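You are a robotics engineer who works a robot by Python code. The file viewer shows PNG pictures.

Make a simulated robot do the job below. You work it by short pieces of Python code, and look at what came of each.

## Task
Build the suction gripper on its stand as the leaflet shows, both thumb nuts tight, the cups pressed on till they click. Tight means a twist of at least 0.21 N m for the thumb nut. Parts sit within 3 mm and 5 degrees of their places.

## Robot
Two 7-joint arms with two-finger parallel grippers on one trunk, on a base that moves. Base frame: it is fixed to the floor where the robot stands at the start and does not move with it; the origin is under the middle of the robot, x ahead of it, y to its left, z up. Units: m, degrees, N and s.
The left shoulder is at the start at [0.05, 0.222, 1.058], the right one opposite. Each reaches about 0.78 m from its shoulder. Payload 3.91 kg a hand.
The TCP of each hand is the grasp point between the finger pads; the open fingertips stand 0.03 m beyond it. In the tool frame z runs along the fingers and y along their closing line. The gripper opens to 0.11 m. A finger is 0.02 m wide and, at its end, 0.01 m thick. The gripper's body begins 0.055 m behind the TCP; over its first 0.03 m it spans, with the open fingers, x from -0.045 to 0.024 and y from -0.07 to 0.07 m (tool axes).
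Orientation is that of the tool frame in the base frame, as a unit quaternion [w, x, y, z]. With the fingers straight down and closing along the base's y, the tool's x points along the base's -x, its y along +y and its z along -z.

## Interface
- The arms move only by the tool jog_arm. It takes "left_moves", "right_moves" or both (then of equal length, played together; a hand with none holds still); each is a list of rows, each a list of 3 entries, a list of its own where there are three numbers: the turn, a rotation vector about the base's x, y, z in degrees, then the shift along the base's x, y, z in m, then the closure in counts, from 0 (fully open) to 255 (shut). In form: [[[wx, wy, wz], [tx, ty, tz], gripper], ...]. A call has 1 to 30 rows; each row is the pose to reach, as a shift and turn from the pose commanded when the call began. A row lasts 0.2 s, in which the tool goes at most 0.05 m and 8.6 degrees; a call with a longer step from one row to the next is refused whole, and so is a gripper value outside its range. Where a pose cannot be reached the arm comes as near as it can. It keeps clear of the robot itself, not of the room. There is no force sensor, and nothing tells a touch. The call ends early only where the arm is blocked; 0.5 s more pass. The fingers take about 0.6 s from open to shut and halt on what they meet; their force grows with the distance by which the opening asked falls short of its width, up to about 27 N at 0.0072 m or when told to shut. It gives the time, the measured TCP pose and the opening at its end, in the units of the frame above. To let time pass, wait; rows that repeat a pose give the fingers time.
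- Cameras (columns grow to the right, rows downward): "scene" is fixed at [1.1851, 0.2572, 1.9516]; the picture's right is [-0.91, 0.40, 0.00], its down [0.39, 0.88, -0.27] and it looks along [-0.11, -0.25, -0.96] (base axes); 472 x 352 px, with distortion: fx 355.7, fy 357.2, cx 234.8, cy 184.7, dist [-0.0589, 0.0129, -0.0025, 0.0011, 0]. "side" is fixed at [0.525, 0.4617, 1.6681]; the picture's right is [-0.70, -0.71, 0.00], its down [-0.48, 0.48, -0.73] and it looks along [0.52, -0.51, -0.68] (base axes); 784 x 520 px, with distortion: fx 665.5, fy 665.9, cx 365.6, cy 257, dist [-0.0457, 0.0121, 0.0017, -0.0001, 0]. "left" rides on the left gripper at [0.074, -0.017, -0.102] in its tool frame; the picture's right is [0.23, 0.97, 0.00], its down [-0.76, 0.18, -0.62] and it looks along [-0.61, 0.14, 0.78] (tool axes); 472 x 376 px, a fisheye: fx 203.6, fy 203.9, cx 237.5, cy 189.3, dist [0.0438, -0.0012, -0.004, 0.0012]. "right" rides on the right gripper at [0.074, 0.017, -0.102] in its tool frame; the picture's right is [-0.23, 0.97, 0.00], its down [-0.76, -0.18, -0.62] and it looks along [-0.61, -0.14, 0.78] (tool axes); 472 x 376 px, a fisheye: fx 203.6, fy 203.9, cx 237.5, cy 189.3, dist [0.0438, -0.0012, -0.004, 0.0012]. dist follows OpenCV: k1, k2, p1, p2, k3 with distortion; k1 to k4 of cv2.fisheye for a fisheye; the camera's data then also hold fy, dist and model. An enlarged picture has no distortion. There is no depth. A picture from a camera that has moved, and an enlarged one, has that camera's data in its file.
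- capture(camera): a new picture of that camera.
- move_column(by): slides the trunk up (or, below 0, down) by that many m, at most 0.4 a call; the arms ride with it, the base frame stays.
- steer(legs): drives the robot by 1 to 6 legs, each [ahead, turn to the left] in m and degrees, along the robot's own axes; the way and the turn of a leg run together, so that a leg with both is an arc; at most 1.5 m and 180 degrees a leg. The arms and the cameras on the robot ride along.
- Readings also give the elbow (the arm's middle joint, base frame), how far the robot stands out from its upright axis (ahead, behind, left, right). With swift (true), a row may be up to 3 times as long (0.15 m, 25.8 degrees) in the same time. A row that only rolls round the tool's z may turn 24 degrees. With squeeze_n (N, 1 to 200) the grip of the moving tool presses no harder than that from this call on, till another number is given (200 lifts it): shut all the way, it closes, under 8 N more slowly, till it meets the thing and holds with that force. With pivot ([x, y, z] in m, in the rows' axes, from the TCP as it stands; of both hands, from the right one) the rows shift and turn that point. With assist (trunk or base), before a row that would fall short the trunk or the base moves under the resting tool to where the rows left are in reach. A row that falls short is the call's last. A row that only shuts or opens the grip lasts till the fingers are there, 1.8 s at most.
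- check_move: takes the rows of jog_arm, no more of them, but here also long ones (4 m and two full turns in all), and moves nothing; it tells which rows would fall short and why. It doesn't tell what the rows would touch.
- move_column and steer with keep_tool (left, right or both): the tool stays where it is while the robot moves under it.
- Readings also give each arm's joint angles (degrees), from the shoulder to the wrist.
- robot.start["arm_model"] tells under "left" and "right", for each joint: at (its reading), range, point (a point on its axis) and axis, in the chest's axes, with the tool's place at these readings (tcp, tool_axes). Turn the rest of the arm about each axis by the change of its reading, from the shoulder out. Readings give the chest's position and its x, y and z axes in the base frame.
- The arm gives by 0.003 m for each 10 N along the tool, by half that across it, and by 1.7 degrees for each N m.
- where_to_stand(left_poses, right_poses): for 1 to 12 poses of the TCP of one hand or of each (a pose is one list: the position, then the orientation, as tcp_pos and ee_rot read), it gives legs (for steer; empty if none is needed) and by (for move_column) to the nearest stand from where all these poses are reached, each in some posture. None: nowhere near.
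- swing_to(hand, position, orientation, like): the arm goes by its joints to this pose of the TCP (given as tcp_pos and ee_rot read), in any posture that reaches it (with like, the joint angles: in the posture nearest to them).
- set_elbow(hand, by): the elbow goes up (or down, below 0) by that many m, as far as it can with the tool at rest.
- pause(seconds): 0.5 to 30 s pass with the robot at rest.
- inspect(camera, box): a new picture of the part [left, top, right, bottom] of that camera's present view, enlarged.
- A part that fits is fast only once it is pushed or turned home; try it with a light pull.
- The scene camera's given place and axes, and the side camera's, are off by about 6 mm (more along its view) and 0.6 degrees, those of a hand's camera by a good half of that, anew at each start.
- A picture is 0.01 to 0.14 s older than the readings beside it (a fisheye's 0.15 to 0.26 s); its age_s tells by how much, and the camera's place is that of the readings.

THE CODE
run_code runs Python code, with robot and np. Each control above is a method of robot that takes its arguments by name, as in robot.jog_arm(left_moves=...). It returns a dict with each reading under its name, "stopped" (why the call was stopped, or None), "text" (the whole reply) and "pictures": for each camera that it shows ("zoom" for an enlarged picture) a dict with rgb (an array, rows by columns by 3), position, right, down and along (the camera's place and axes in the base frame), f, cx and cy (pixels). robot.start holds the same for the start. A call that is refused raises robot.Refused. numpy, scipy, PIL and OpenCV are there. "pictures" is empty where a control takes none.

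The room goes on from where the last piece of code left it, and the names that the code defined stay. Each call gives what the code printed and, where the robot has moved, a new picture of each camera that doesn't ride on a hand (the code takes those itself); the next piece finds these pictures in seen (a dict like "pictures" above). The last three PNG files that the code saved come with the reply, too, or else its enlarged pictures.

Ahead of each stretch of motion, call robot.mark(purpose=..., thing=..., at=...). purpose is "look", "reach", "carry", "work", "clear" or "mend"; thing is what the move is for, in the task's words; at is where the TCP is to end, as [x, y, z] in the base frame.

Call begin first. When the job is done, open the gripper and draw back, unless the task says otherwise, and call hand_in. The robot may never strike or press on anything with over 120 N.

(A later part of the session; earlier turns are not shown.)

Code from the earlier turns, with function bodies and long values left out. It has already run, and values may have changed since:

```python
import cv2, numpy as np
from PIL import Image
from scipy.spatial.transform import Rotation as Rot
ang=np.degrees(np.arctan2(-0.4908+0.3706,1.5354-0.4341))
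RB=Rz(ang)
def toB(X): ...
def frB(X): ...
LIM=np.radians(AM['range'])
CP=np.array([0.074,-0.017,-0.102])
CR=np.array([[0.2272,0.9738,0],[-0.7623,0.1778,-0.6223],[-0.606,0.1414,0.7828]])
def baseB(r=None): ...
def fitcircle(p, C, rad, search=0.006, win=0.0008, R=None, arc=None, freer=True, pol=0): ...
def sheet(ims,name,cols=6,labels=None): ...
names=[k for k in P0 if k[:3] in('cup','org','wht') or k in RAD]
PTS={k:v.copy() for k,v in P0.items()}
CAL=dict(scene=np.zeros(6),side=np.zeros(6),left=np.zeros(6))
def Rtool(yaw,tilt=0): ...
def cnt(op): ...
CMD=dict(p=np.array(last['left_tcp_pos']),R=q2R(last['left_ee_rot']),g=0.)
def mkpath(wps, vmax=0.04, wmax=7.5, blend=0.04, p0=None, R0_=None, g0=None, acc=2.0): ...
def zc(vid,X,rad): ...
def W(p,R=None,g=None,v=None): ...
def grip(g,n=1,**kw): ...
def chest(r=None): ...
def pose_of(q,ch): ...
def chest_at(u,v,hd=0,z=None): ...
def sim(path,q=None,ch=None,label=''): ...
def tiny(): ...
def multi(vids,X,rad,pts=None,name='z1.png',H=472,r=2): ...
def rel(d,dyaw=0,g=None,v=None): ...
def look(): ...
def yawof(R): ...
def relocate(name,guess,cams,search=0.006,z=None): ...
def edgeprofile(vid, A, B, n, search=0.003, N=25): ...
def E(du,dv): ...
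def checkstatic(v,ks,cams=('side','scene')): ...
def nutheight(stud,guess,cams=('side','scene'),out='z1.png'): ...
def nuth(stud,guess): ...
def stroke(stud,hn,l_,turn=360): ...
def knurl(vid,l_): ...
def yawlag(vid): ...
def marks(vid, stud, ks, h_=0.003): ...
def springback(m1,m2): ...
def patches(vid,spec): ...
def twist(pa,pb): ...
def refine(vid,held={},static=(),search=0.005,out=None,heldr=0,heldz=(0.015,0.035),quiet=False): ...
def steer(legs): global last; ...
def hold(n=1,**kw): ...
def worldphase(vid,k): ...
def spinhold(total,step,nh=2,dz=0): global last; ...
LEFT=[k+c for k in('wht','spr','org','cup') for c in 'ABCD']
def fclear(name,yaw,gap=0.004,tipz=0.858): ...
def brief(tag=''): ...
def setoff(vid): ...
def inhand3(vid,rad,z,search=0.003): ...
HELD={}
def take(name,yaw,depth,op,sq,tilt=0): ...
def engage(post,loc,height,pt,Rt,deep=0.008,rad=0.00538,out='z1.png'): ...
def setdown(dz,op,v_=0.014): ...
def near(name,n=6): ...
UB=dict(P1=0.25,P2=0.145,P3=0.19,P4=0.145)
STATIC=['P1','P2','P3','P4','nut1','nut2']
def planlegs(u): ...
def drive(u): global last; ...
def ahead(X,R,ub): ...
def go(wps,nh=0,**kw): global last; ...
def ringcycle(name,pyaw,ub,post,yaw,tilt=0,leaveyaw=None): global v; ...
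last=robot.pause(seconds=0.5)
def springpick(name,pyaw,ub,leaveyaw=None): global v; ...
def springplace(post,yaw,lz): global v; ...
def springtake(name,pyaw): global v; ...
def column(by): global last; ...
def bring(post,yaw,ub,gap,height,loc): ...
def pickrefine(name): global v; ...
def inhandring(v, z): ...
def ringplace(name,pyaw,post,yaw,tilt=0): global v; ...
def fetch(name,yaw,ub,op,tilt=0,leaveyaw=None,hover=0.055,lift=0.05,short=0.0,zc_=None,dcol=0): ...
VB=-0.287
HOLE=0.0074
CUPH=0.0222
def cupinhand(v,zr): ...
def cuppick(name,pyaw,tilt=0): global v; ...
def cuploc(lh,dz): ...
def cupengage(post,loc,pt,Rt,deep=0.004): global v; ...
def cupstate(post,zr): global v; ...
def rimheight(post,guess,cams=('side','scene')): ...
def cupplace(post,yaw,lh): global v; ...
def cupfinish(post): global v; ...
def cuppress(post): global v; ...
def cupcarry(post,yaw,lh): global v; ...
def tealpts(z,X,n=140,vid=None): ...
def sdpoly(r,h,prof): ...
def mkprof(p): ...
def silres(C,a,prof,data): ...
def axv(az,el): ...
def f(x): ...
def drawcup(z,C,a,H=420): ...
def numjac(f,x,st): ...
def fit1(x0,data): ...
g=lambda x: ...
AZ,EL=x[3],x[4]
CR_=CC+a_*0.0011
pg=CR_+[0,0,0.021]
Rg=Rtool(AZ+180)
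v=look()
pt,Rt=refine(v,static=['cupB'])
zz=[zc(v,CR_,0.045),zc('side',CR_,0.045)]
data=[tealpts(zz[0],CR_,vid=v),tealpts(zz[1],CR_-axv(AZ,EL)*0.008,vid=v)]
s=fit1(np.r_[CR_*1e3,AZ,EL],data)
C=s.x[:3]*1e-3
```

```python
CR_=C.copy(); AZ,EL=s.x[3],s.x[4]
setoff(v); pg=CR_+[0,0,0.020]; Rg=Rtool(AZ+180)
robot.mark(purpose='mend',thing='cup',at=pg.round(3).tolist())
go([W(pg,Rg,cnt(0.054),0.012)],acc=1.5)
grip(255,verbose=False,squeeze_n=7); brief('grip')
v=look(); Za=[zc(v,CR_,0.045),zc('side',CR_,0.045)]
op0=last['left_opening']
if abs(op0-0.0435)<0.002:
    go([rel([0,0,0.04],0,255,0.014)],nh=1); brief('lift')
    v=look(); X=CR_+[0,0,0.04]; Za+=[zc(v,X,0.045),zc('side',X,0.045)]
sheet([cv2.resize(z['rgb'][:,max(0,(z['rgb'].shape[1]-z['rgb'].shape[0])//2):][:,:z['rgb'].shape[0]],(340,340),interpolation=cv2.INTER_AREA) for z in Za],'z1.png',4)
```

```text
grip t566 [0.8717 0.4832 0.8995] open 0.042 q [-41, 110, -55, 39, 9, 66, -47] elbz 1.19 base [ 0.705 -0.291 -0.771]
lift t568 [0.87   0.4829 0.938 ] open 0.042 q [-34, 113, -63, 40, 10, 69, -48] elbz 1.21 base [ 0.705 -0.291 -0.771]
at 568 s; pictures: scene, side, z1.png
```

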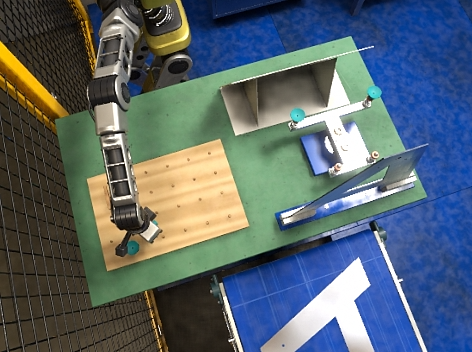

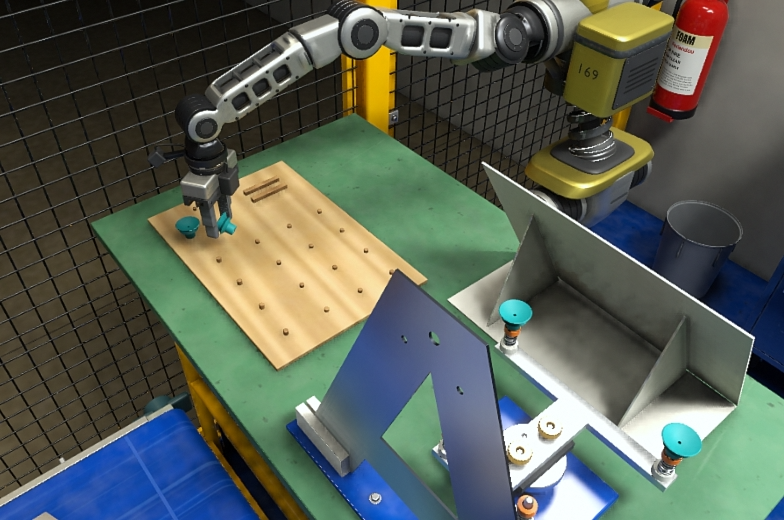

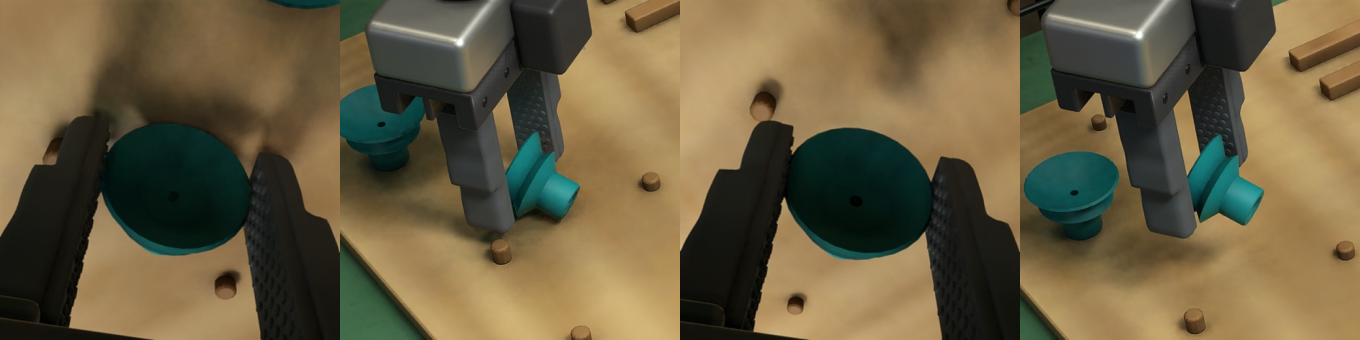

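```python
pt,Rt=refine(v,static=['cupB'])
X=pt+Rt@np.array([0,0,0.02])
zz=[zc(v,X,0.045),zc('side',X,0.045)]
data=[tealpts(zz[0],X,vid=v),tealpts(zz[1],X-axv(AZ,EL)*0.008,vid=v)]
s=fit1(np.r_[X*1e3,AZ,EL],data); C=s.x[:3]*1e-3; a=axv(*s.x[3:]); print(toB(C),s.x[3:],np.sqrt(np.mean(s.fun**2))*0.3)
Image.fromarray(np.hstack([drawcup(z,C,a) for z in zz])).save('z1.png')
cl,al=(C-pt)@Rt,a@Rt; print('in tool',cl,al)
def upright(al,A):
    R=Rtool(A+180,-np.degrees(np.arctan2(al[0],-al[2]))); w=R@al; k=np.cross(w,[0,0,1]); return Rot.from_rotvec(k/max(np.linalg.norm(k),1e-9)*np.arccos(np.clip(w[2],-1,1))).as_matrix()@R
Ru=upright(al,20); print(Ru@al, RB.T@Ru)
spot=frB([0.888,0.395,0.8563+0.0288]); pu=spot-Ru@cl
setoff(v)
path=mkpath([W(pu+[0,0,0.045],Ru,255,0.025),W(pu+[0,0,0.012],Ru,255,0.012)],wmax=6); print(len(path)); q=sim(path)
for i in range(0,len(path),2): print(toB(path[i][0]).round(3),toB(path[i][0]+path[i][1]@cl).round(3))
```

```text
refine [-0.2  3.1 -0.1] [0.02 0.   0.  ] {'cupB': 0.13}
[0.8692 0.4838 0.9169] [33.5875 25.5942] 1.950703632638411
in tool [-0.0014  0.      0.0223] [ 0.9024  0.0099 -0.4308]
[ 0. -0.  1.] [[ 0.4018  0.342   0.8494]
 [ 0.1557 -0.9396  0.3047]
 [ 0.9024  0.0099 -0.4308]]
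16
 q [   3.  117. -102.   95.   96.   68. -153.] sw -8 elb [0.754 0.202 1.248] minlim J7 19 leaf 0.171 A 0.304 umax 0.952 err 0.0001
[0.871 0.48  0.941] [0.87  0.48  0.918]
[0.871 0.465 0.941] [0.874 0.466 0.919]
[0.871 0.448 0.941] [0.878 0.451 0.92 ]
[0.871 0.431 0.942] [0.881 0.435 0.922]
[0.871 0.414 0.942] [0.885 0.419 0.925]
[0.87  0.396 0.942] [0.887 0.403 0.929]
[0.87  0.386 0.933] [0.889 0.393 0.922]
[0.87  0.386 0.912] [0.889 0.393 0.901]
at 568 s; pictures: z1.png
```

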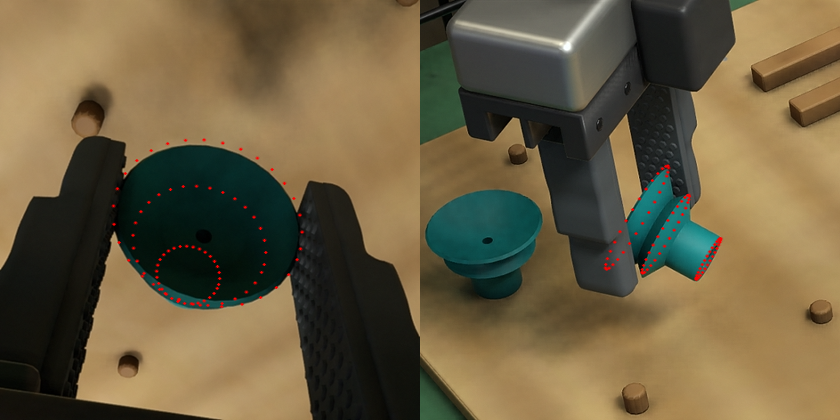

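```python
robot.mark(purpose='mend',thing='cup',at=pu.round(3).tolist())
go([W(pu+[0,0,0.045],Ru,255,0.025),W(pu+[0,0,0.012],Ru,255,0.012)],wmax=6,nh=1); brief('above')
v=look(); pt,Rt=refine(v,static=['cupB'])
X=pt+Rt@cl
Zs=multi([v,'side','scene'],X,0.06,pts=[X],name='z1.png')
```

```text
above t572 [0.8685 0.3874 0.9082] open 0.0419 q [73, 135, -118, 94, 36, 26, -129] elbz 1.18 base [ 0.705 -0.291 -0.771]
refine [0.3 1.5 0.4] [ 0.02 -0.02  0.01] {'cupB': 0.19}
at 572 s; pictures: scene, side, z1.png
```

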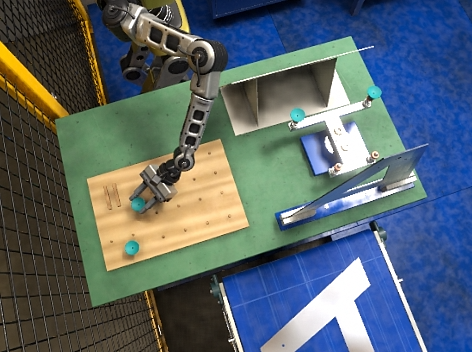

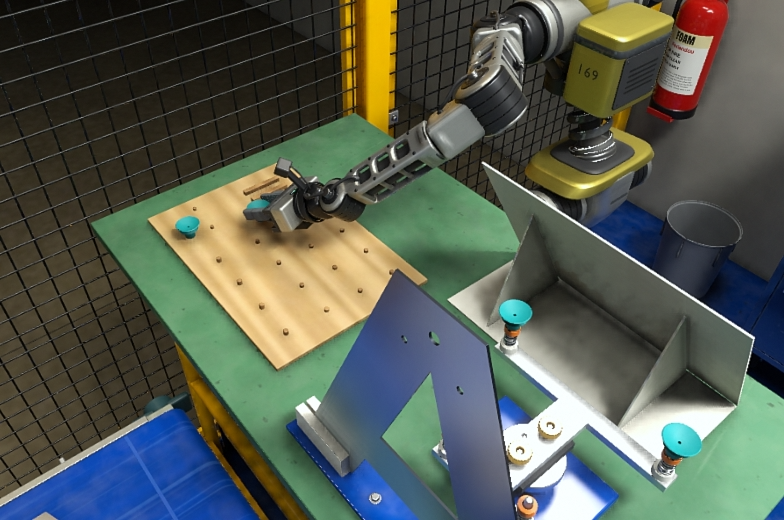

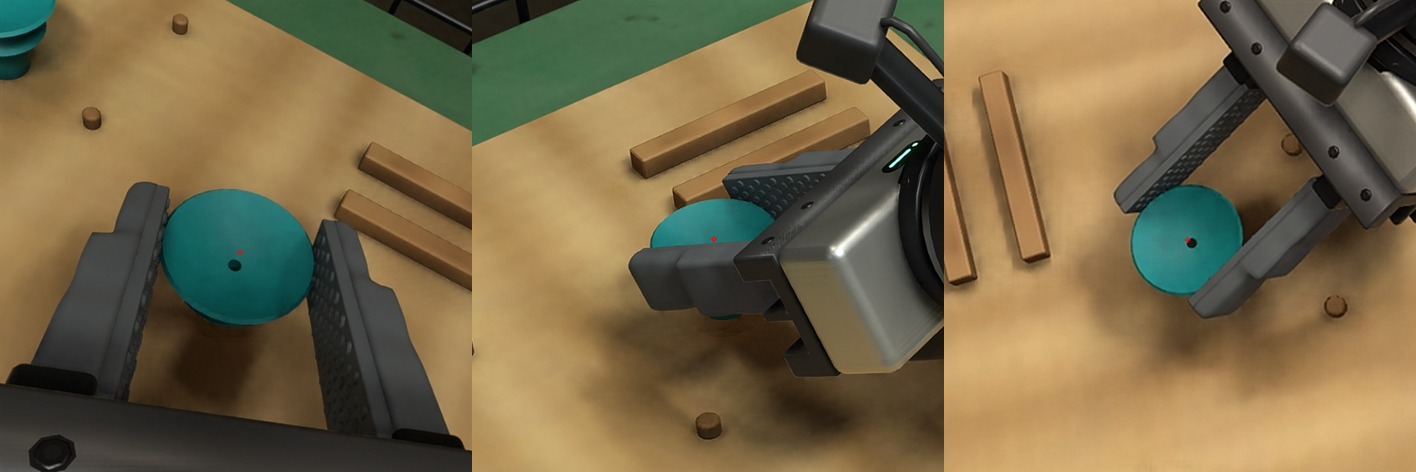

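```python
Xr=relocate('cupC',X,[v,'scene','side'],search=0.004)
obs=[]
for c in [v,'scene']:
    z=zc(c,Xr,0.03); C2,r2,e2,_=fitcircle(z,Xr-[0,0,HOLE],0.002,search=0.003,win=0.0005); d=C2-z['position']; H_=z['position']+d*(Xr[2]-HOLE-z['position'][2])/d[2]; print(c,((H_-Xr)@RB*1e3).round(2),r2,e2)
print('HOLE',HOLE,'in tool',(Xr-pt)@Rt,'above rest',Xr[2]-0.8859, toB(pt))
```

```text
h150 [0.8864 0.3961 0.8966] 21.54 0.12
  scene [0.8868 0.3954 0.8966] 21.56 0.09
  side [0.8867 0.3954 0.8966] 21.95 0.12
cupC [0.8865 0.3957 0.8969] [0.4752 0.427  0.2099]
h150 [-0.09  0.36 -7.4 ] 0.0019439641156805607 1.5548229841035877e-05
scene [ 0.26  0.12 -7.4 ] 0.0019250810462814242 3.0017249960660664e-05
HOLE 0.0074 in tool [-0.0012  0.0004  0.0219] above rest 0.011037966599607318 [0.8683 0.3895 0.9076]
at 572 s; pictures: 1420_zoom.png, 1421_zoom.png, 1422_zoom.png
```

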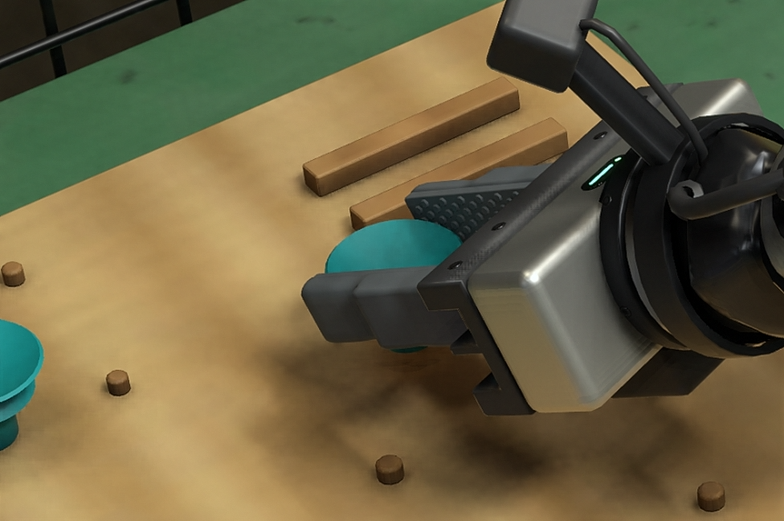

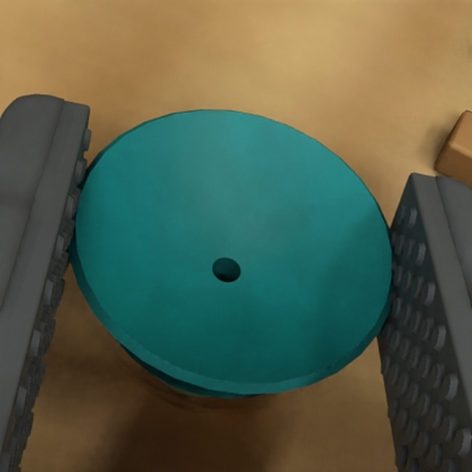

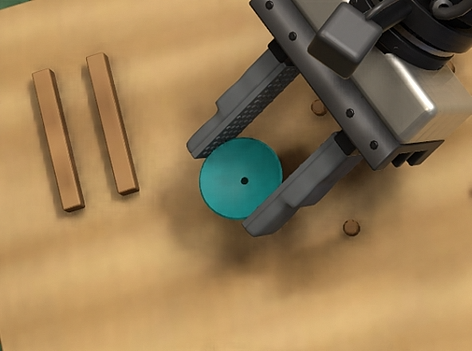

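```python
print(CUPH)
XC=Xr.copy(); XC[2]=0.8859
for yw,tl in [(200,0),(170,0),(150,0),(140,5),(140,8)]:
    R2=Rtool(yw,tl); pg=XC-R2[:,2]*0.017
    mid=Rtool(200,-30)
    path=mkpath([W(pt-[0,0,0.011],Rt,255),W(XC+[0,0,0.012]-mid[:,2]*0.022,mid),W(pg,R2)],wmax=6); print(yw,tl,len(path)); q=sim(path)
tiny()
```

```text
0.0222
200 0 13
 q [  7. 120. -67.  77. -35.  52. -33.] sw 27 elb [0.756 0.197 1.259] minlim J2 13 leaf 0.041 A 0.304 umax 0.981 err 0.0001
170 0 16
 q [ 13. 118. -68.  77. -41.  54. -60.] sw 32 elb [0.743 0.2   1.252] minlim J2 12 leaf 0.041 A 0.304 umax 0.991 err 0.0001
150 0 18
 q [ 17. 118. -69.  77. -45.  55. -78.] sw 35 elb [0.736 0.202 1.247] minlim J2 13 leaf 0.041 A 0.304 umax 0.991 err 0.0001
140 5 20
 q [ 15. 118. -66.  80. -52.  55. -81.] sw 36 elb [0.74  0.201 1.249] minlim J2 13 leaf 0.041 A 0.304 umax 0.996 err 0.0001
140 8 20
 q [ 13. 118. -64.  81. -56.  55. -78.] sw 36 elb [0.745 0.2   1.251] minlim J2 13 leaf 0.041 A 0.304 umax 1.001 err 0.0001
at 572 s; pictures: t.png
```

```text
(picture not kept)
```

```python
q0=np.radians([10,125,-97,62,-9,52,-161])
for post,yw in [('P4',108),('P3',103)]:
  for tl in (0,5,10,15):
    ch=chest_at(UB[post],VB,0,1.226); R=Rtool(yw,tl); loc=np.array([0,0,0.0244])
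    X=PTS[post]+[0,0,0.044+CUPH]-R@loc
    p0,R0_=pose_of(q0,ch)[:2]
    path=mkpath([(X,R,255),(X-[0,0,0.044+0.018],R,255)],p0=p0,R0_=R0_,g0=255)
    q=sim(path,q=q0,ch=ch,label='%s %d'%(post,tl))
tiny()
```

```text
P4 0 q [138. 147.  56.   3.   1.  11. 160.] sw 51 elb [0.116 0.212 1.277] minlim J5 0 leaf -0.034 A 0.023 umax 0.573 err 0.0710
P4 5 q [ -66.  147.   -2.    7. -102.   49. -172.] sw 153 elb [0.304 0.206 1.139] minlim J1 0 leaf -0.038 A 0.106 umax 0.573 err 0.3077
P4 10 q [ -66.  147.   -7.    2. -103.   41. -172.] sw 149 elb [0.305 0.206 1.139] minlim J1 0 leaf -0.038 A 0.090 umax 0.573 err 0.3043
P4 15 q [ -66.  147.   -9.    2. -106.   37. -171.] sw 147 elb [0.306 0.206 1.139] minlim J1 0 leaf -0.038 A 0.084 umax 0.573 err 0.3289
P3 0 q [ -66.  147.   -5.   11.  -93.   53. -171.] sw 150 elb [0.33  0.206 1.14 ] minlim J1 0 leaf -0.037 A 0.148 umax 0.599 err 0.2449
P3 5 q [ -66.  147.   -9.    8.  -95.   46. -172.] sw 146 elb [0.331 0.206 1.139] minlim J1 0 leaf -0.038 A 0.136 umax 0.599 err 0.2394
P3 10 q [ -66.  147.  -14.    4.  -96.   39. -172.] sw 142 elb [0.332 0.205 1.138] minlim J1 0 leaf -0.037 A 0.124 umax 0.599 err 0.2358
P3 15 q [ -66.  147.  -17.    2.  -99.   33. -172.] sw 140 elb [0.333 0.205 1.138] minlim J2 0 leaf -0.036 A 0.113 umax 0.599 err 0.2351
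at 572 s; pictures: t.png
```

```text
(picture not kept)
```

```python
print(ang,VB,UB,chest(),chest_at(*baseB()))
ch=chest_at(UB['P4'],VB,0,1.226); p0,R0_=pose_of(q0,ch)[:2]; print(toB(p0),RB.T@R0_, RB.T@Rtool(108,11))
print(toB(PTS['P4']+[0,0,0.044+CUPH]-Rtool(108,10)@loc))
print(np.degrees(LIM).round(0))
tiny()
```

```text
-6.228820391195112 -0.287 {'P1': 0.175, 'P2': 0.17, 'P3': 0.19, 'P4': 0.165} (array([ 1.1072, -0.7388,  1.1284]), array([[ 0.9931,  0.1177,  0.    ],
       [-0.1177,  0.9931,  0.    ],
       [ 0.    ,  0.    ,  1.    ]])) (array([ 1.1029, -0.7367,  1.1284]), array([[ 0.9925,  0.1219,  0.    ],
       [-0.1219,  0.9925, -0.    ],
       [-0.    ,  0.    ,  1.    ]]))
[ 0.5298 -0.1142  1.2638] [[-1.     -0.001   0.0014]
 [-0.001   1.     -0.0004]
 [-0.0014 -0.0004 -1.    ]] [[ 0.3033 -0.9511 -0.059 ]
 [-0.9336 -0.309   0.1815]
 [-0.1908  0.     -0.9816]]
[0.1644 0.4847 1.0813]
[[ -66.  170.]
 [ -23.  147.]
 [-147.  147.]
 [   2.  144.]
 [-164.  164.]
 [-115.  115.]
 [-172.  172.]]
at 572 s; pictures: t.png
```

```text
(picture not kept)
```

```python
am=robot.start['arm_model']['left']; print(am if not isinstance(am,dict) else {k:(am[k] if k!='joints' else [j['at'] for j in am[k]]) for k in am})
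import types
used=set()
for n,f in list(globals().items()):
    if isinstance(f,types.FunctionType) and f.__globals__ is globals():
        def names(c):
            s_=set(c.co_names)
            for k in c.co_consts:
                if isinstance(k,types.CodeType): s_|=names(k)
            return s_
        for g_ in names(f.__code__):
            if g_ in ('a','s','X','C','z','d','c','mid','path','loc','post','ch','q0','q','R','p0','R0_','pg','Rg','cl','al','pt','Rt','zz','data','obs','Xr','XC','R2','spot','pu','Ru','op0','Za','yw','tl','am','n','e','i','H_','C2','r2','e2','_'): used.add((n,g_))
print(used); tiny()
```

```text
{'at': [113.25, 42.4, -73.73, 104.17, -63.26, 115.16, -109.57], 'range': [[-66.0, 170.0], [-23.0, 147.0], [-147.0, 147.0], [2.0, 144.0], [-164.0, 164.0], [-115.0, 115.0], [-172.0, 172.0]], 'point': [[0.05, 0.1578, 0.0], [0.05, 0.2222, 0.0], [0.1106, 0.2824, 0.026], [0.2616, 0.4087, 0.097], [0.3051, 0.3398, 0.1444], [0.3645, 0.1729, 0.2278], [0.3646, 0.1728, 0.1728]], 'axis': [[0.0, -1.0, 0.0], [-0.3947, 0.0, 0.9188], [-0.6785, -0.6743, -0.2915], [0.5524, -0.2069, -0.8075], [-0.3034, 0.8524, -0.4259], [0.9419, 0.3358, 0.0012], [-0.0014, 0.0004, 1.0]], 'slides': [False, False, False, False, False, False, False], 'tcp': [0.3648, 0.1728, 0.0378], 'tool_axes': [[-1.0, -0.001, -0.0014], [-0.001, 1.0, -0.0004], [0.0014, -0.0004, -1.0]]}
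{('fk', 'q0'), ('f', 'data'), ('g', 'data')}
at 572 s; pictures: t.png
```

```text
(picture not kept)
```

```python
q0=np.radians(am['at'])
print(toB(pose_of(np.radians(last['left_joint angles']),chest())[0]),toB(last['left_tcp_pos']))
qs_=np.radians([10,125,-97,62,-9,52,-161])
for post,yw in [('P4',108),('P3',103)]:
  for tl in (0,5,10,15):
    ch=chest_at(UB[post],VB,0,1.226); R=Rtool(yw,tl); loc=np.array([0,0,0.0244])
    X=PTS[post]+[0,0,0.044+CUPH]-R@loc
    p0,R0_=pose_of(qs_,ch)[:2]
    path=mkpath([(X,R,255),(X-[0,0,0.044+0.018],R,255)],p0=p0,R0_=R0_,g0=255)
    q=sim(path,q=qs_,ch=ch,label='%s %d'%(post,tl))
tiny()
```

```text
[0.8693 0.3878 0.9093] [0.8685 0.3874 0.9082]
P4 0 q [  15.  111. -105.   45.   -1.   65. -167.] sw 1 elb [0.187 0.22  1.311] minlim J7 5 leaf 0.138 A 0.023 umax 0.260 err 0.0000
P4 5 q [  13.  116. -102.   55.   -5.   55. -165.] sw 3 elb [0.186 0.212 1.334] minlim J7 7 leaf 0.154 A 0.030 umax 0.260 err 0.0000
P4 10 q [  11.  119.  -99.   63.   -8.   46. -162.] sw 3 elb [0.186 0.204 1.352] minlim J7 10 leaf 0.156 A 0.035 umax 0.260 err 0.0000
P4 15 q [  10.  122.  -98.   70.  -11.   37. -159.] sw 3 elb [0.189 0.198 1.365] minlim J7 11 leaf 0.145 A 0.036 umax 0.260 err 0.0001
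P3 0 q [   4.  110.  -78.   45.  -17.   66. -156.] sw 15 elb [0.238 0.222 1.308] minlim J7 12 leaf 0.135 A 0.023 umax 0.357 err 0.0001
P3 5 q [   4.  114.  -79.   55.  -18.   57. -153.] sw 14 elb [0.237 0.214 1.331] minlim J7 12 leaf 0.153 A 0.030 umax 0.360 err 0.0000
P3 10 q [   2.  118.  -79.   63.  -20.   48. -150.] sw 12 elb [0.239 0.207 1.348] minlim J7 12 leaf 0.154 A 0.033 umax 0.363 err 0.0000
P3 15 q [   0.  121.  -79.   70.  -23.   40. -146.] sw 10 elb [0.243 0.201 1.362] minlim J7 12 leaf 0.143 A 0.034 umax 0.365 err 0.0000
at 572 s; pictures: t.png
```

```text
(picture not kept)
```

```python
R2=Rtool(150,5); pg=XC-R2[:,2]*0.017
ch=chest_at(*baseB(),1.226); qa=np.radians([15,118,-66,80,-52,55,-81]); p0,R0_=pose_of(qa,ch)[:2]
sim(mkpath([(pg,R2,0)],p0=p0,R0_=R0_,g0=0),q=qa,ch=ch,label='column up')
robot.mark(purpose='mend',thing='cup',at=(pt-[0,0,0.011]).round(3).tolist())
go([rel([0,0,-0.0113],0,255,0.005)],acc=1.5)
grip(cnt(0.064),verbose=False); brief('set down')
last=robot.pause(seconds=0.5)
v=look(); refine(v,static=['cupB'])
Xr=relocate('cupC',XC,[v,'scene','side'],search=0.004)
Zs=multi([v,'side','scene'],XC,0.06,pts=[Xr],name='z1.png',H=340)
```

```text
column up q [ 12. 104. -68.  72. -55.  48. -70.] sw 34 elb [0.758 0.224 1.282] minlim J2 30 leaf 0.230 A 0.403 umax 1.000 err 0.0001
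set down t573 [0.8692 0.3868 0.8979] open 0.0635 q [76, 134, -120, 94, 36, 26, -130] elbz 1.17 base [ 0.705 -0.291 -0.771]
refine [-1.5  0.6 -0.2] [-0.    0.02  0.02] {'cupB': 0.13}
  h151 [0.885  0.3934 0.8859] 22.19 0.03
  scene [0.8858 0.3947 0.8859] 21.96 0.06
  side [0.8857 0.3948 0.8859] 21.91 0.09
cupC [0.8862 0.394  0.8847] [0.6526 0.301  0.5999]
at 574 s; pictures: scene, side, z1.png
```

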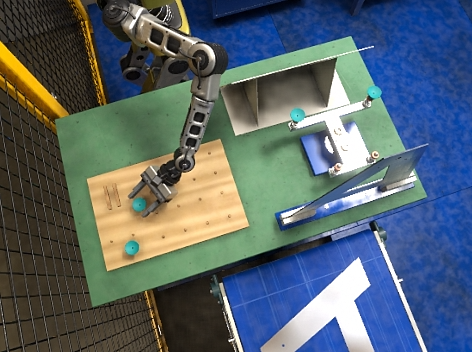

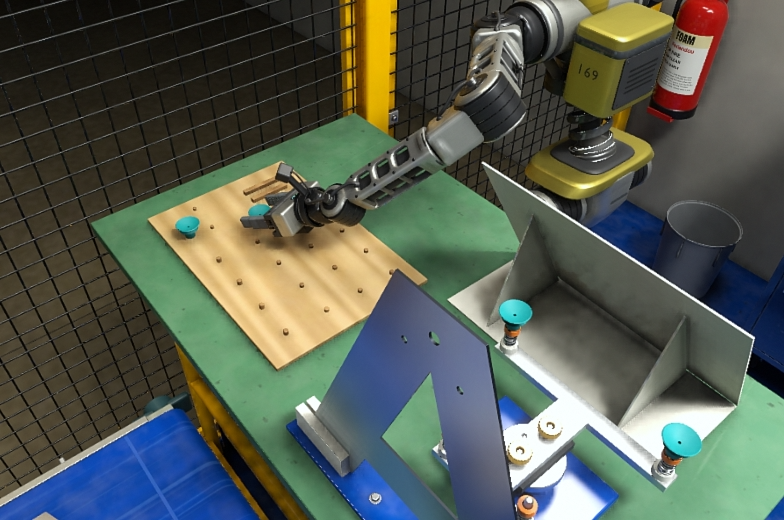

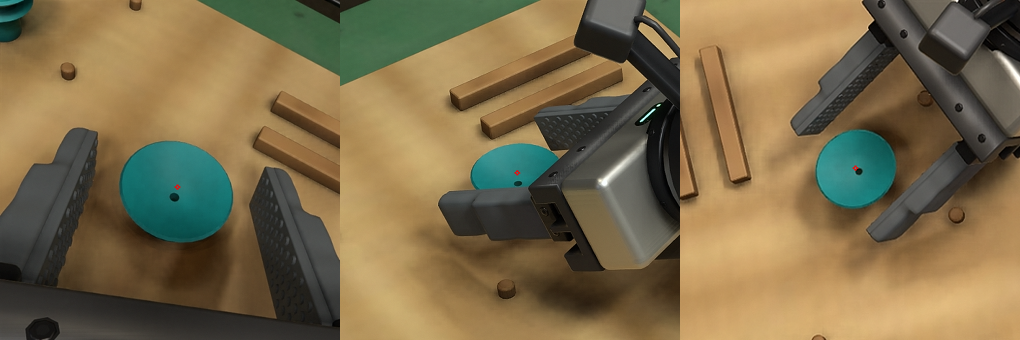

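```python
PTS['cupC']=frB([0.8857,0.3947,0.8859]); LEFT.append('cupC')
robot.mark(purpose='mend',thing='cup',at=(PTS['cupC']+[0,0,0.017]).round(3).tolist())
column(round(1.226-last['chest position'][2],3))
R=Rtool(110,5); ph=PTS['cupC']+[0,0,0.025]-R[:,2]*0.03
path=mkpath([(ph,R,cnt(0.054),0.03)]); sim(path)
go([(ph,R,cnt(0.054),0.03)],nh=1); brief('hover')
v=look(); pt,Rt=refine(v,static=near('cupC')); print(toB(pt))
Zs=multi([v,'side','scene'],PTS['cupC'],0.06,pts=[PTS['cupC']],name='z1.png',H=340)
```

```text
column t575 [0.8697 0.3864 0.9944] open 0.0635 q [76, 134, -120, 93, 36, 26, -131] elbz 1.26 base [ 0.705 -0.291 -0.771]
 q [  44.  110.  -85.   80.  -71.   54. -103.] sw 50 elb [0.709 0.218 1.287] minlim J2 13 leaf 0.088 A 0.328 umax 0.965 err 0.0001
hover t580 [0.8856 0.3923 0.9397] open 0.0559 q [-3, 114, -63, 79, -38, 39, -118] elbz 1.33 base [ 0.705 -0.291 -0.771]
refine [ 1.6  1.  -0. ] [ 0.01 -0.01 -0.01] {'cupC': 0.1}
[0.8871 0.3937 0.9409]
at 580 s; pictures: scene, side, z1.png
```

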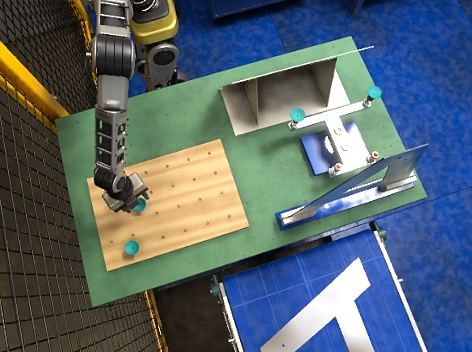

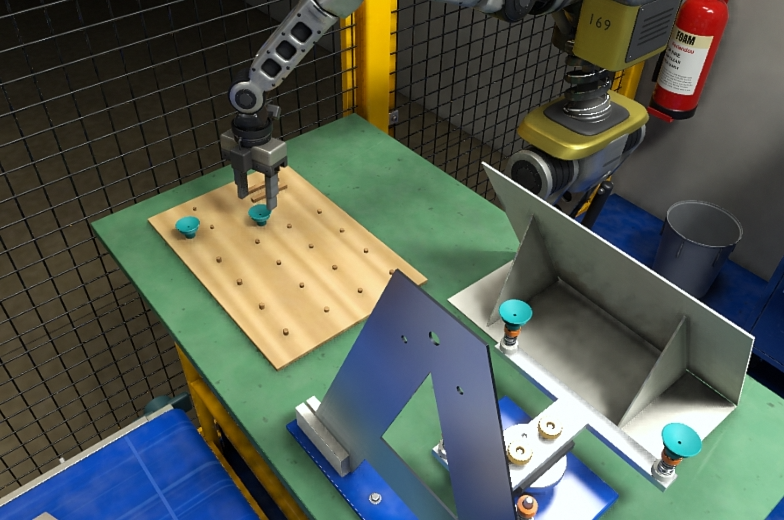

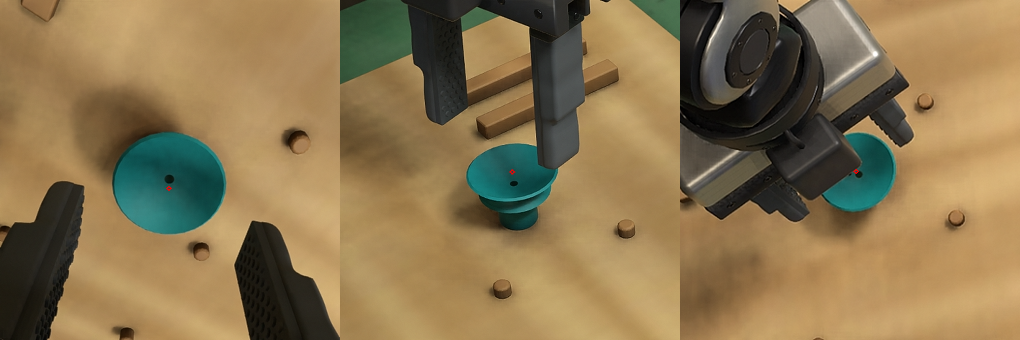

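```python
robot.mark(purpose='reach',thing='cup',at=(PTS['cupC']+[0,0,0.017]).round(3).tolist())
lr,lh,vis=cuppick('cupC',110,tilt=5)
last=robot.pause(seconds=0.5); v=look(); lr,lh,vis=cupinhand(v,HELD['z']); brief()
Zs=multi([v,'side','scene'],PTS['cupC'],0.045,pts=[PTS['cupC']],name='z1.png',H=400)
```

```text
refine [ 1.6  1.  -0. ] [ 0.01 -0.01 -0.01] {'cupC': 0.1}
grip t582 [0.886  0.3901 0.9031] open 0.0417 q [-5, 109, -62, 76, -40, 36, -117] elbz 1.31 base [ 0.705 -0.291 -0.771]
rim [-0.32  0.01 17.  ] r 21.82 hole [-0.03  0.13 24.37] r 1.95 z by y 23.5 hole-rim world [-0.2   0.27]
rim [-0.33 -0.02 17.  ] r 21.82 hole [-0.04  0.12 24.37] r 1.95 z by y 23.6 hole-rim world [-0.22  0.27]
 t583 [0.886  0.3901 0.9031] open 0.0417 q [-5, 109, -62, 76, -40, 36, -117] elbz 1.31 base [ 0.705 -0.291 -0.771]
at 583 s; pictures: scene, side, z1.png
```

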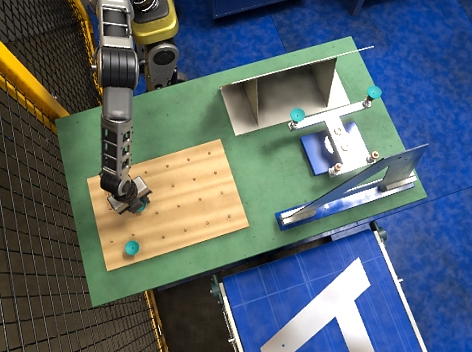

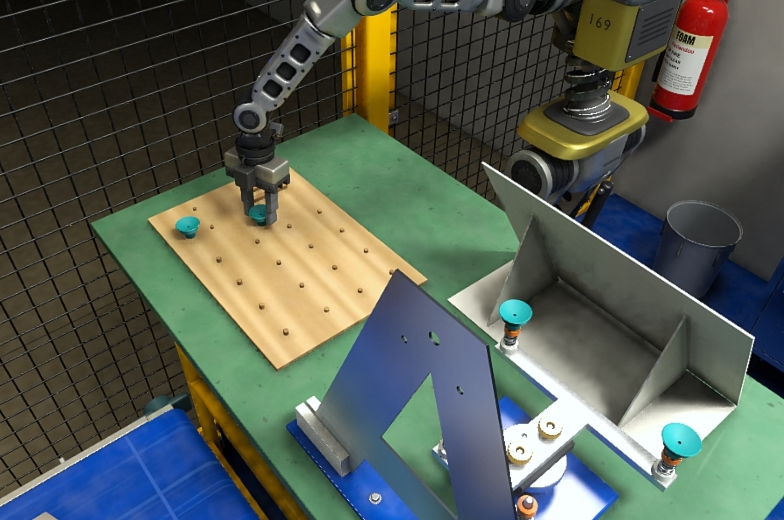

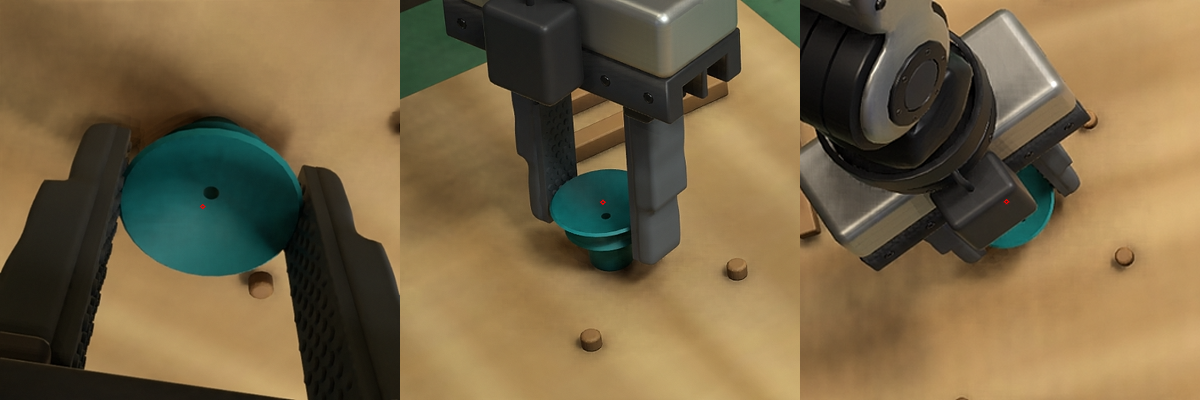

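```python
robot.mark(purpose='carry',thing='cup',at=(PTS['P4']+[0,0,0.03]).round(3).tolist())
go([rel([0,0,0.03],0,255,0.014)],acc=1.5); brief('lift'); assert abs(last['left_opening']-HELD['op'])<0.001
v=bring('P4',110,UB['P4'],0.044,CUPH,lh)
lr,lh,vis=cupinhand(v,HELD['z']); brief()
Zs=multi([v,'side','scene'],PTS['P4']+[0,0,0.02],0.07,pts=[PTS['P4']],name='z1.png',H=400)
```

```text
lift t584 [0.8864 0.3913 0.9334] open 0.0417 q [-3, 113, -63, 78, -38, 38, -118] elbz 1.33 base [ 0.705 -0.291 -0.771]
drove t590 [0.151  0.4805 1.083 ] open 0.0416 q [27, 122, -94, 53, -27, 65, -153] elbz 1.35 base [ 0.162 -0.296  1.029]
rim [-0.42 -0.13 17.  ] r 21.92 hole [-0.08  0.11 24.37] r 1.97 z by y 23.7 hole-rim world [-0.35  0.2 ]
 t591 [0.1503 0.4809 1.082 ] open 0.0416 q [27, 122, -94, 53, -27, 65, -153] elbz 1.35 base [ 0.162 -0.296  1.029]
at 591 s; pictures: scene, side, z1.png
```

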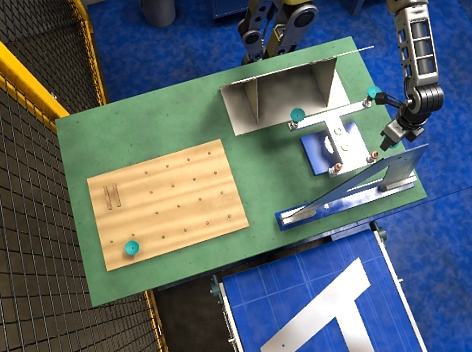

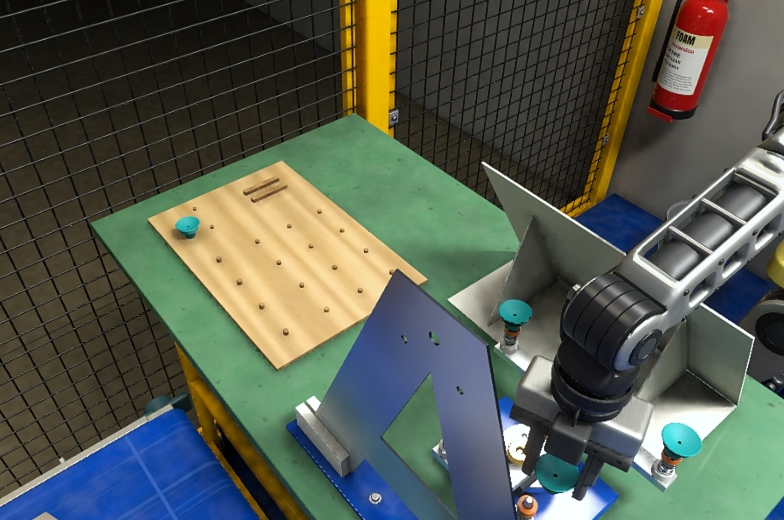

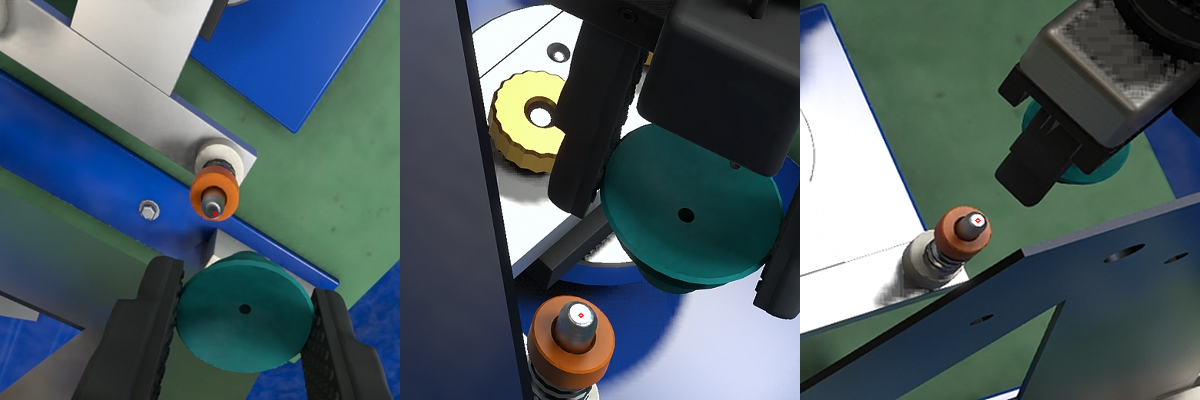

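```python
zy=(CP+CAL['left'][:3]@CR); zy=(zy+(lh-zy)*(0.00002-zy[1])/(lh[1]-zy[1]))[2]; dz=float(np.clip(0.55*(zy-lh[2]),-0.0015,0.0015)); loc=cuploc(lh,dz)
for cams in ([],['side']):
    pt,Rt=refine(v,dict(hole=(loc,0.002,cams)),static=STATIC,heldr=0.022,heldz=(lr[2],lr[2]+0.004),search=0.003,out='z1.png')
    print('over post',((pt+Rt@loc-PTS['P4'])@RB*1e3).round(1),loc)
```

```text
refine [-1.9  0.   0.7] [ 0.02 -0.04  0.13] {'P3': 0.37, 'P4': 0.32, 'nut2': 0.01}
over post [-14.5  -6.6  67.3] [0.0002 0.0001 0.024 ]
refine [-2.1  0.7 -0.1] [-0.08 -0.11  0.06] {'holeside': 0.11, 'P3': 0.56, 'P4': 0.48, 'nut2': 0.26}
over post [-14.5  -6.   66.3] [0.0002 0.0001 0.024 ]
at 591 s; pictures: z1.png
```

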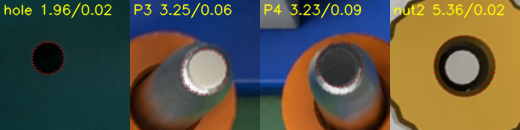

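```python
post='P4'
e=pt+Rt@loc-PTS[post]; e[:2]-=(RB@np.array([0,0.0003,0]))[:2]; dzz=e[2]-CUPH; Rw=Rtool(yawof(Rt),HELD['tilt']); dR=Rw@Rt.T
sh=-np.array([e[0],e[1],0])+Rt@loc-Rw@loc; p0=CMD['p'].copy(); Rn=dR@CMD['R']
go([(p0+sh+[0,0,-(dzz-0.012)],Rn,255,0.016),(p0+sh+[0,0,-(dzz-0.004)],Rn,255,0.008)],acc=1.5,nh=1); brief()
v=look(); lr,lh,vis=cupinhand(v,HELD['z'])
for cams in ([],['side'],['side','scene']):
    pt,Rt=refine(v,dict(hole=(loc,0.002,cams)),static=STATIC,heldr=0.022,heldz=(lr[2],lr[2]+0.004),search=0.003)
    print('over post',((pt+Rt@loc-PTS['P4'])@RB*1e3).round(1))
Zs=multi([v,'side','scene'],PTS['P4']+[0,0,0.01],0.05,pts=[PTS['P4']],name='z1.png',H=400)
```

```text
t593 [0.1647 0.4868 1.0421] open 0.0416 q [27, 117, -95, 52, -27, 61, -151] elbz 1.33 base [ 0.167 -0.294  0.929]
rim [-0.37 -0.13 17.  ] r 21.88 hole [-0.06  0.11 24.37] r 1.97 z by y 23.7 hole-rim world [-0.35  0.21]
refine [-1.6  0.4 -0.1] [-0.01  0.    0.05] {'P3': 0.14, 'nut2': 0.13}
over post [ 0.8 -0.6 28.1]
refine [-1.8  1.  -0.9] [-0.08 -0.09 -0.01] {'holeside': 0.14, 'P3': 0.22, 'nut2': 0.39}
over post [ 0.9 -0.1 27.2]
refine [-1.8  1.  -0.9] [-0.08 -0.09 -0.01] {'holeside': 0.15, 'P3': 0.22, 'nut2': 0.39}
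over post [ 0.9 -0.1 27.2]
at 593 s; pictures: scene, side, z1.png
```

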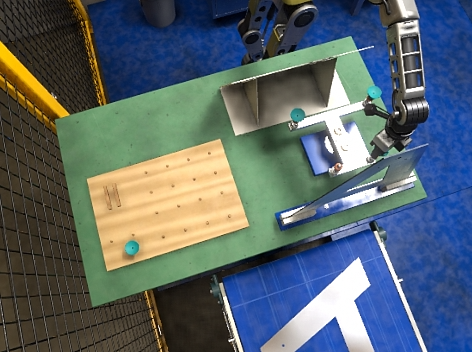

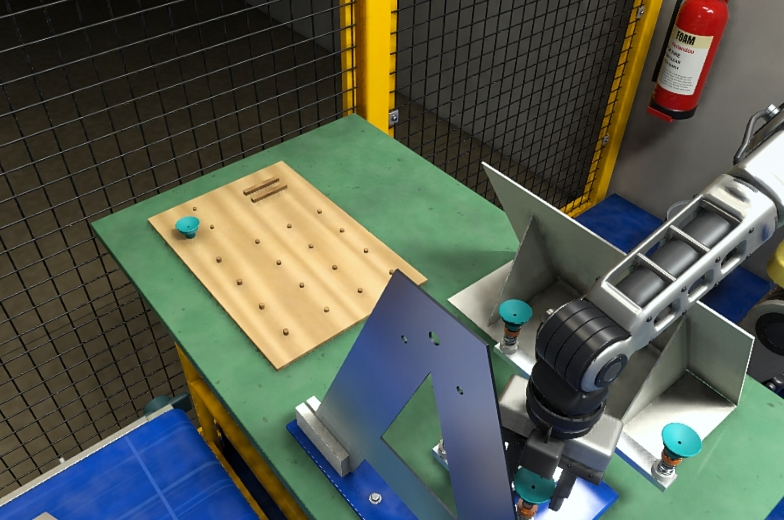

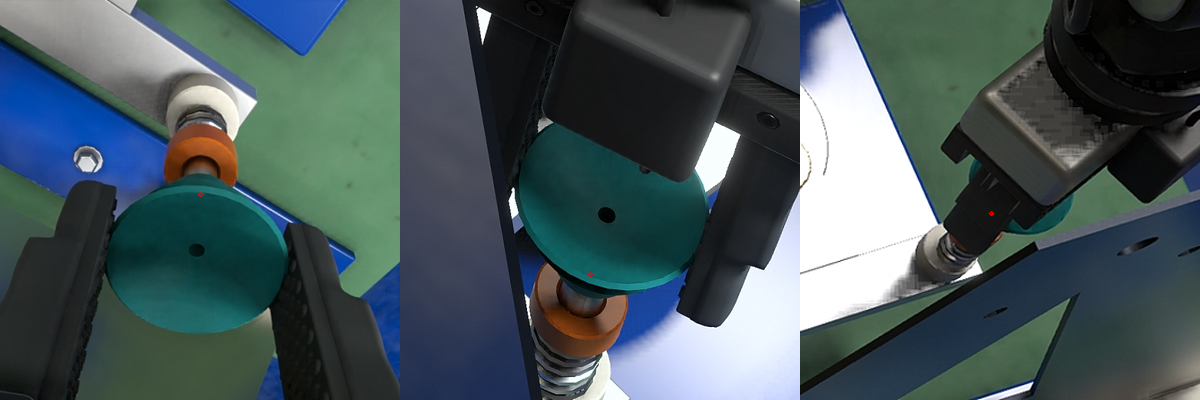

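```python
go([rel([-0.0005,0.0003,-0.003],0,255,0.005),rel([-0.0005,0.0003,-0.0094],0,255,0.005)],acc=1.5,nh=1)
v=look(); lr2,lh2,vis=cupinhand(v,HELD['z']); give=last['left_tcp_pos'][2]-CMD['p'][2]; print('give %.1f'%(give*1e3))
assert np.linalg.norm(lh2-lh)<0.0008 and np.linalg.norm(lr2-lr)<0.0008 and give<0.0025
rimheight('P4',0.0256,cams=('side',))
cuppress('P4'); brief()
```

```text
rim [-0.28 -0.12 17.  ] r 21.92 hole [-0.17  0.1  24.37] r 1.98 z by y 23.8 hole-rim world [-0.42  0.42]
give 1.8
rim above tip ['side 27.4 (lat 0.8 r 21.9 e 0.09)']
rim [-0.38  0.44 17.  ] r 21.42 hole [ 0.17  0.21 24.37] r 1.95 z by y 22.9 hole-rim world [0.18 0.23]
rim above tip ['side 16.1 (lat 1.3 r 21.9 e 0.10)', 'scene 15.4 (lat 1.2 r 21.7 e 0.17)']
pressed, give 7.1
rim [-0.43  0.12 17.  ] r 21.78 hole [-0.05  0.16 24.37] r 1.97 z by y 23.3 hole-rim world [-0.16  0.23]
rim above tip ['side 17.4 (lat 1.4 r 22.0 e 0.11)', 'scene 15.8 (lat 0.5 r 21.8 e 0.11)']
pulled, give -2.8, hand rose -0.2
 t600 [0.1656 0.4857 1.0266] open 0.0408 q [28, 115, -97, 51, -27, 60, -151] elbz 1.32 base [ 0.167 -0.294  0.929]
at 601 s; pictures: scene, side, z1.png
```

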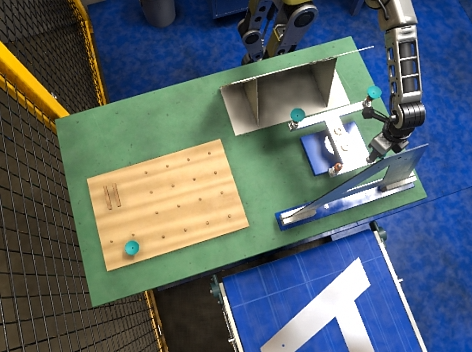

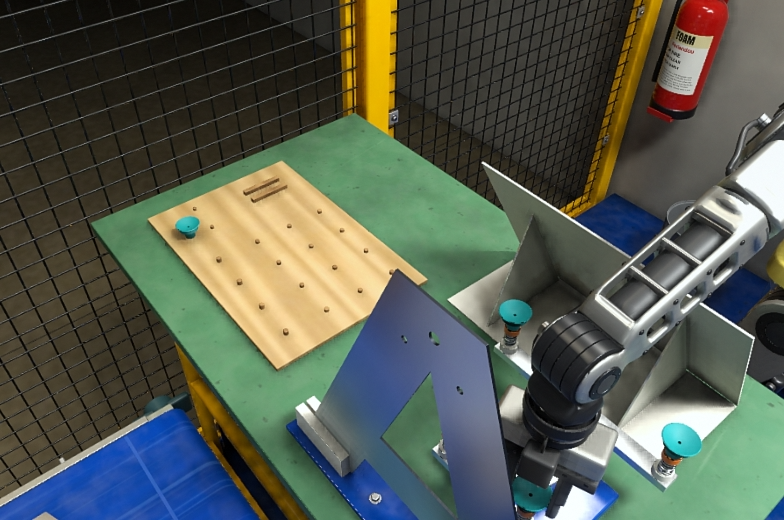

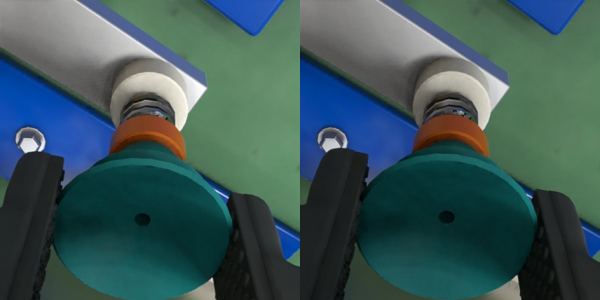

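```python
qs_=np.radians([-3,114,-63,79,-38,39,-118])
for zc0 in (1.226,1.176,1.126):
  for yw,tl in [(95,10),(95,15),(80,15),(75,20),(75,25)]:
    ch=chest_at(0.703,-0.289,0,zc0); R=Rtool(yw,tl); X=PTS['cupB']-R[:,2]*0.017
    p0,R0_=pose_of(qs_,ch)[:2]
    path=mkpath([(X+[0,0,0.04],R,255),(X,R,255)],p0=p0,R0_=R0_,g0=255)
    q=sim(path,q=qs_,ch=ch,label='%.3f %d %d'%(zc0,yw,tl))
tiny()
```

```text
1.226 95 10 q [  44.   69.  -18.    9. -125.   70. -151.] sw 118 elb [0.846 0.208 1.157] minlim J4 5 leaf 0.206 A 0.387 umax 1.010 err 0.0088
1.226 95 15 q [  24.   72.  -17.   24. -114.   67. -140.] sw 102 elb [0.81  0.215 1.146] minlim J4 22 leaf 0.208 A 0.388 umax 1.013 err 0.0000
1.226 80 15 q [  15.   76.  -20.   29. -100.   63. -154.] sw 89 elb [0.792 0.22  1.155] minlim J7 18 leaf 0.204 A 0.386 umax 1.008 err 0.0001
1.226 75 20 q [  -1.   85.  -31.   42.  -79.   48. -151.] sw 61 elb [0.77  0.229 1.192] minlim J7 21 leaf 0.201 A 0.386 umax 1.006 err 0.0000
1.226 75 25 q [  -5.   91.  -40.   50.  -74.   36. -143.] sw 47 elb [0.768 0.231 1.217] minlim J7 29 leaf 0.208 A 0.386 umax 1.004 err 0.0000
1.176 95 10 q [  46.   72.  -13.   14. -132.   77. -150.] sw 126 elb [0.837 0.215 1.123] minlim J4 12 leaf 0.208 A 0.374 umax 1.012 err 0.0001
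1.176 95 15 q [  13.   79.   -8.   35. -111.   73. -136.] sw 98 elb [0.786 0.224 1.121] minlim J4 33 leaf 0.195 A 0.374 umax 1.013 err 0.0000
1.176 80 15 q [   0.   85.  -13.   38.  -90.   65. -150.] sw 79 elb [0.773 0.229 1.144] minlim J7 22 leaf 0.194 A 0.373 umax 1.008 err 0.0000
1.176 75 20 q [  -6.   96.  -38.   48.  -64.   46. -151.] sw 47 elb [0.771 0.23  1.195] minlim J7 21 leaf 0.203 A 0.373 umax 1.006 err 0.0000
1.176 75 25 q [  -6.  101.  -46.   56.  -63.   35. -145.] sw 38 elb [0.771 0.228 1.217] minlim J7 27 leaf 0.211 A 0.374 umax 1.004 err 0.0000
1.126 95 10 q [ -63.  104.    8.   24.  -42.   68. -147.] sw 35 elb [0.827 0.222 1.142] minlim J1 3 leaf 0.206 A 0.366 umax 1.012 err 0.0000
1.126 95 15 q [ -29.   98.   -4.   39.  -70.   64. -134.] sw 56 elb [0.789 0.228 1.15 ] minlim J2 33 leaf 0.209 A 0.366 umax 1.013 err 0.0000
1.126 80 15 q [ -12.   98.  -24.   42.  -65.   60. -151.] sw 54 elb [0.778 0.229 1.156] minlim J7 21 leaf 0.200 A 0.365 umax 1.008 err 0.0000
1.126 75 20 q [  -5.  105.  -43.   52.  -55.   47. -153.] sw 40 elb [0.773 0.225 1.187] minlim J7 18 leaf 0.202 A 0.365 umax 1.006 err 0.0000
1.126 75 25 q [  -4.  109.  -50.   60.  -55.   37. -148.] sw 34 elb [0.771 0.22  1.205] minlim J7 24 leaf 0.206 A 0.366 umax 1.004 err 0.0001
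at 601 s; pictures: t.png
```

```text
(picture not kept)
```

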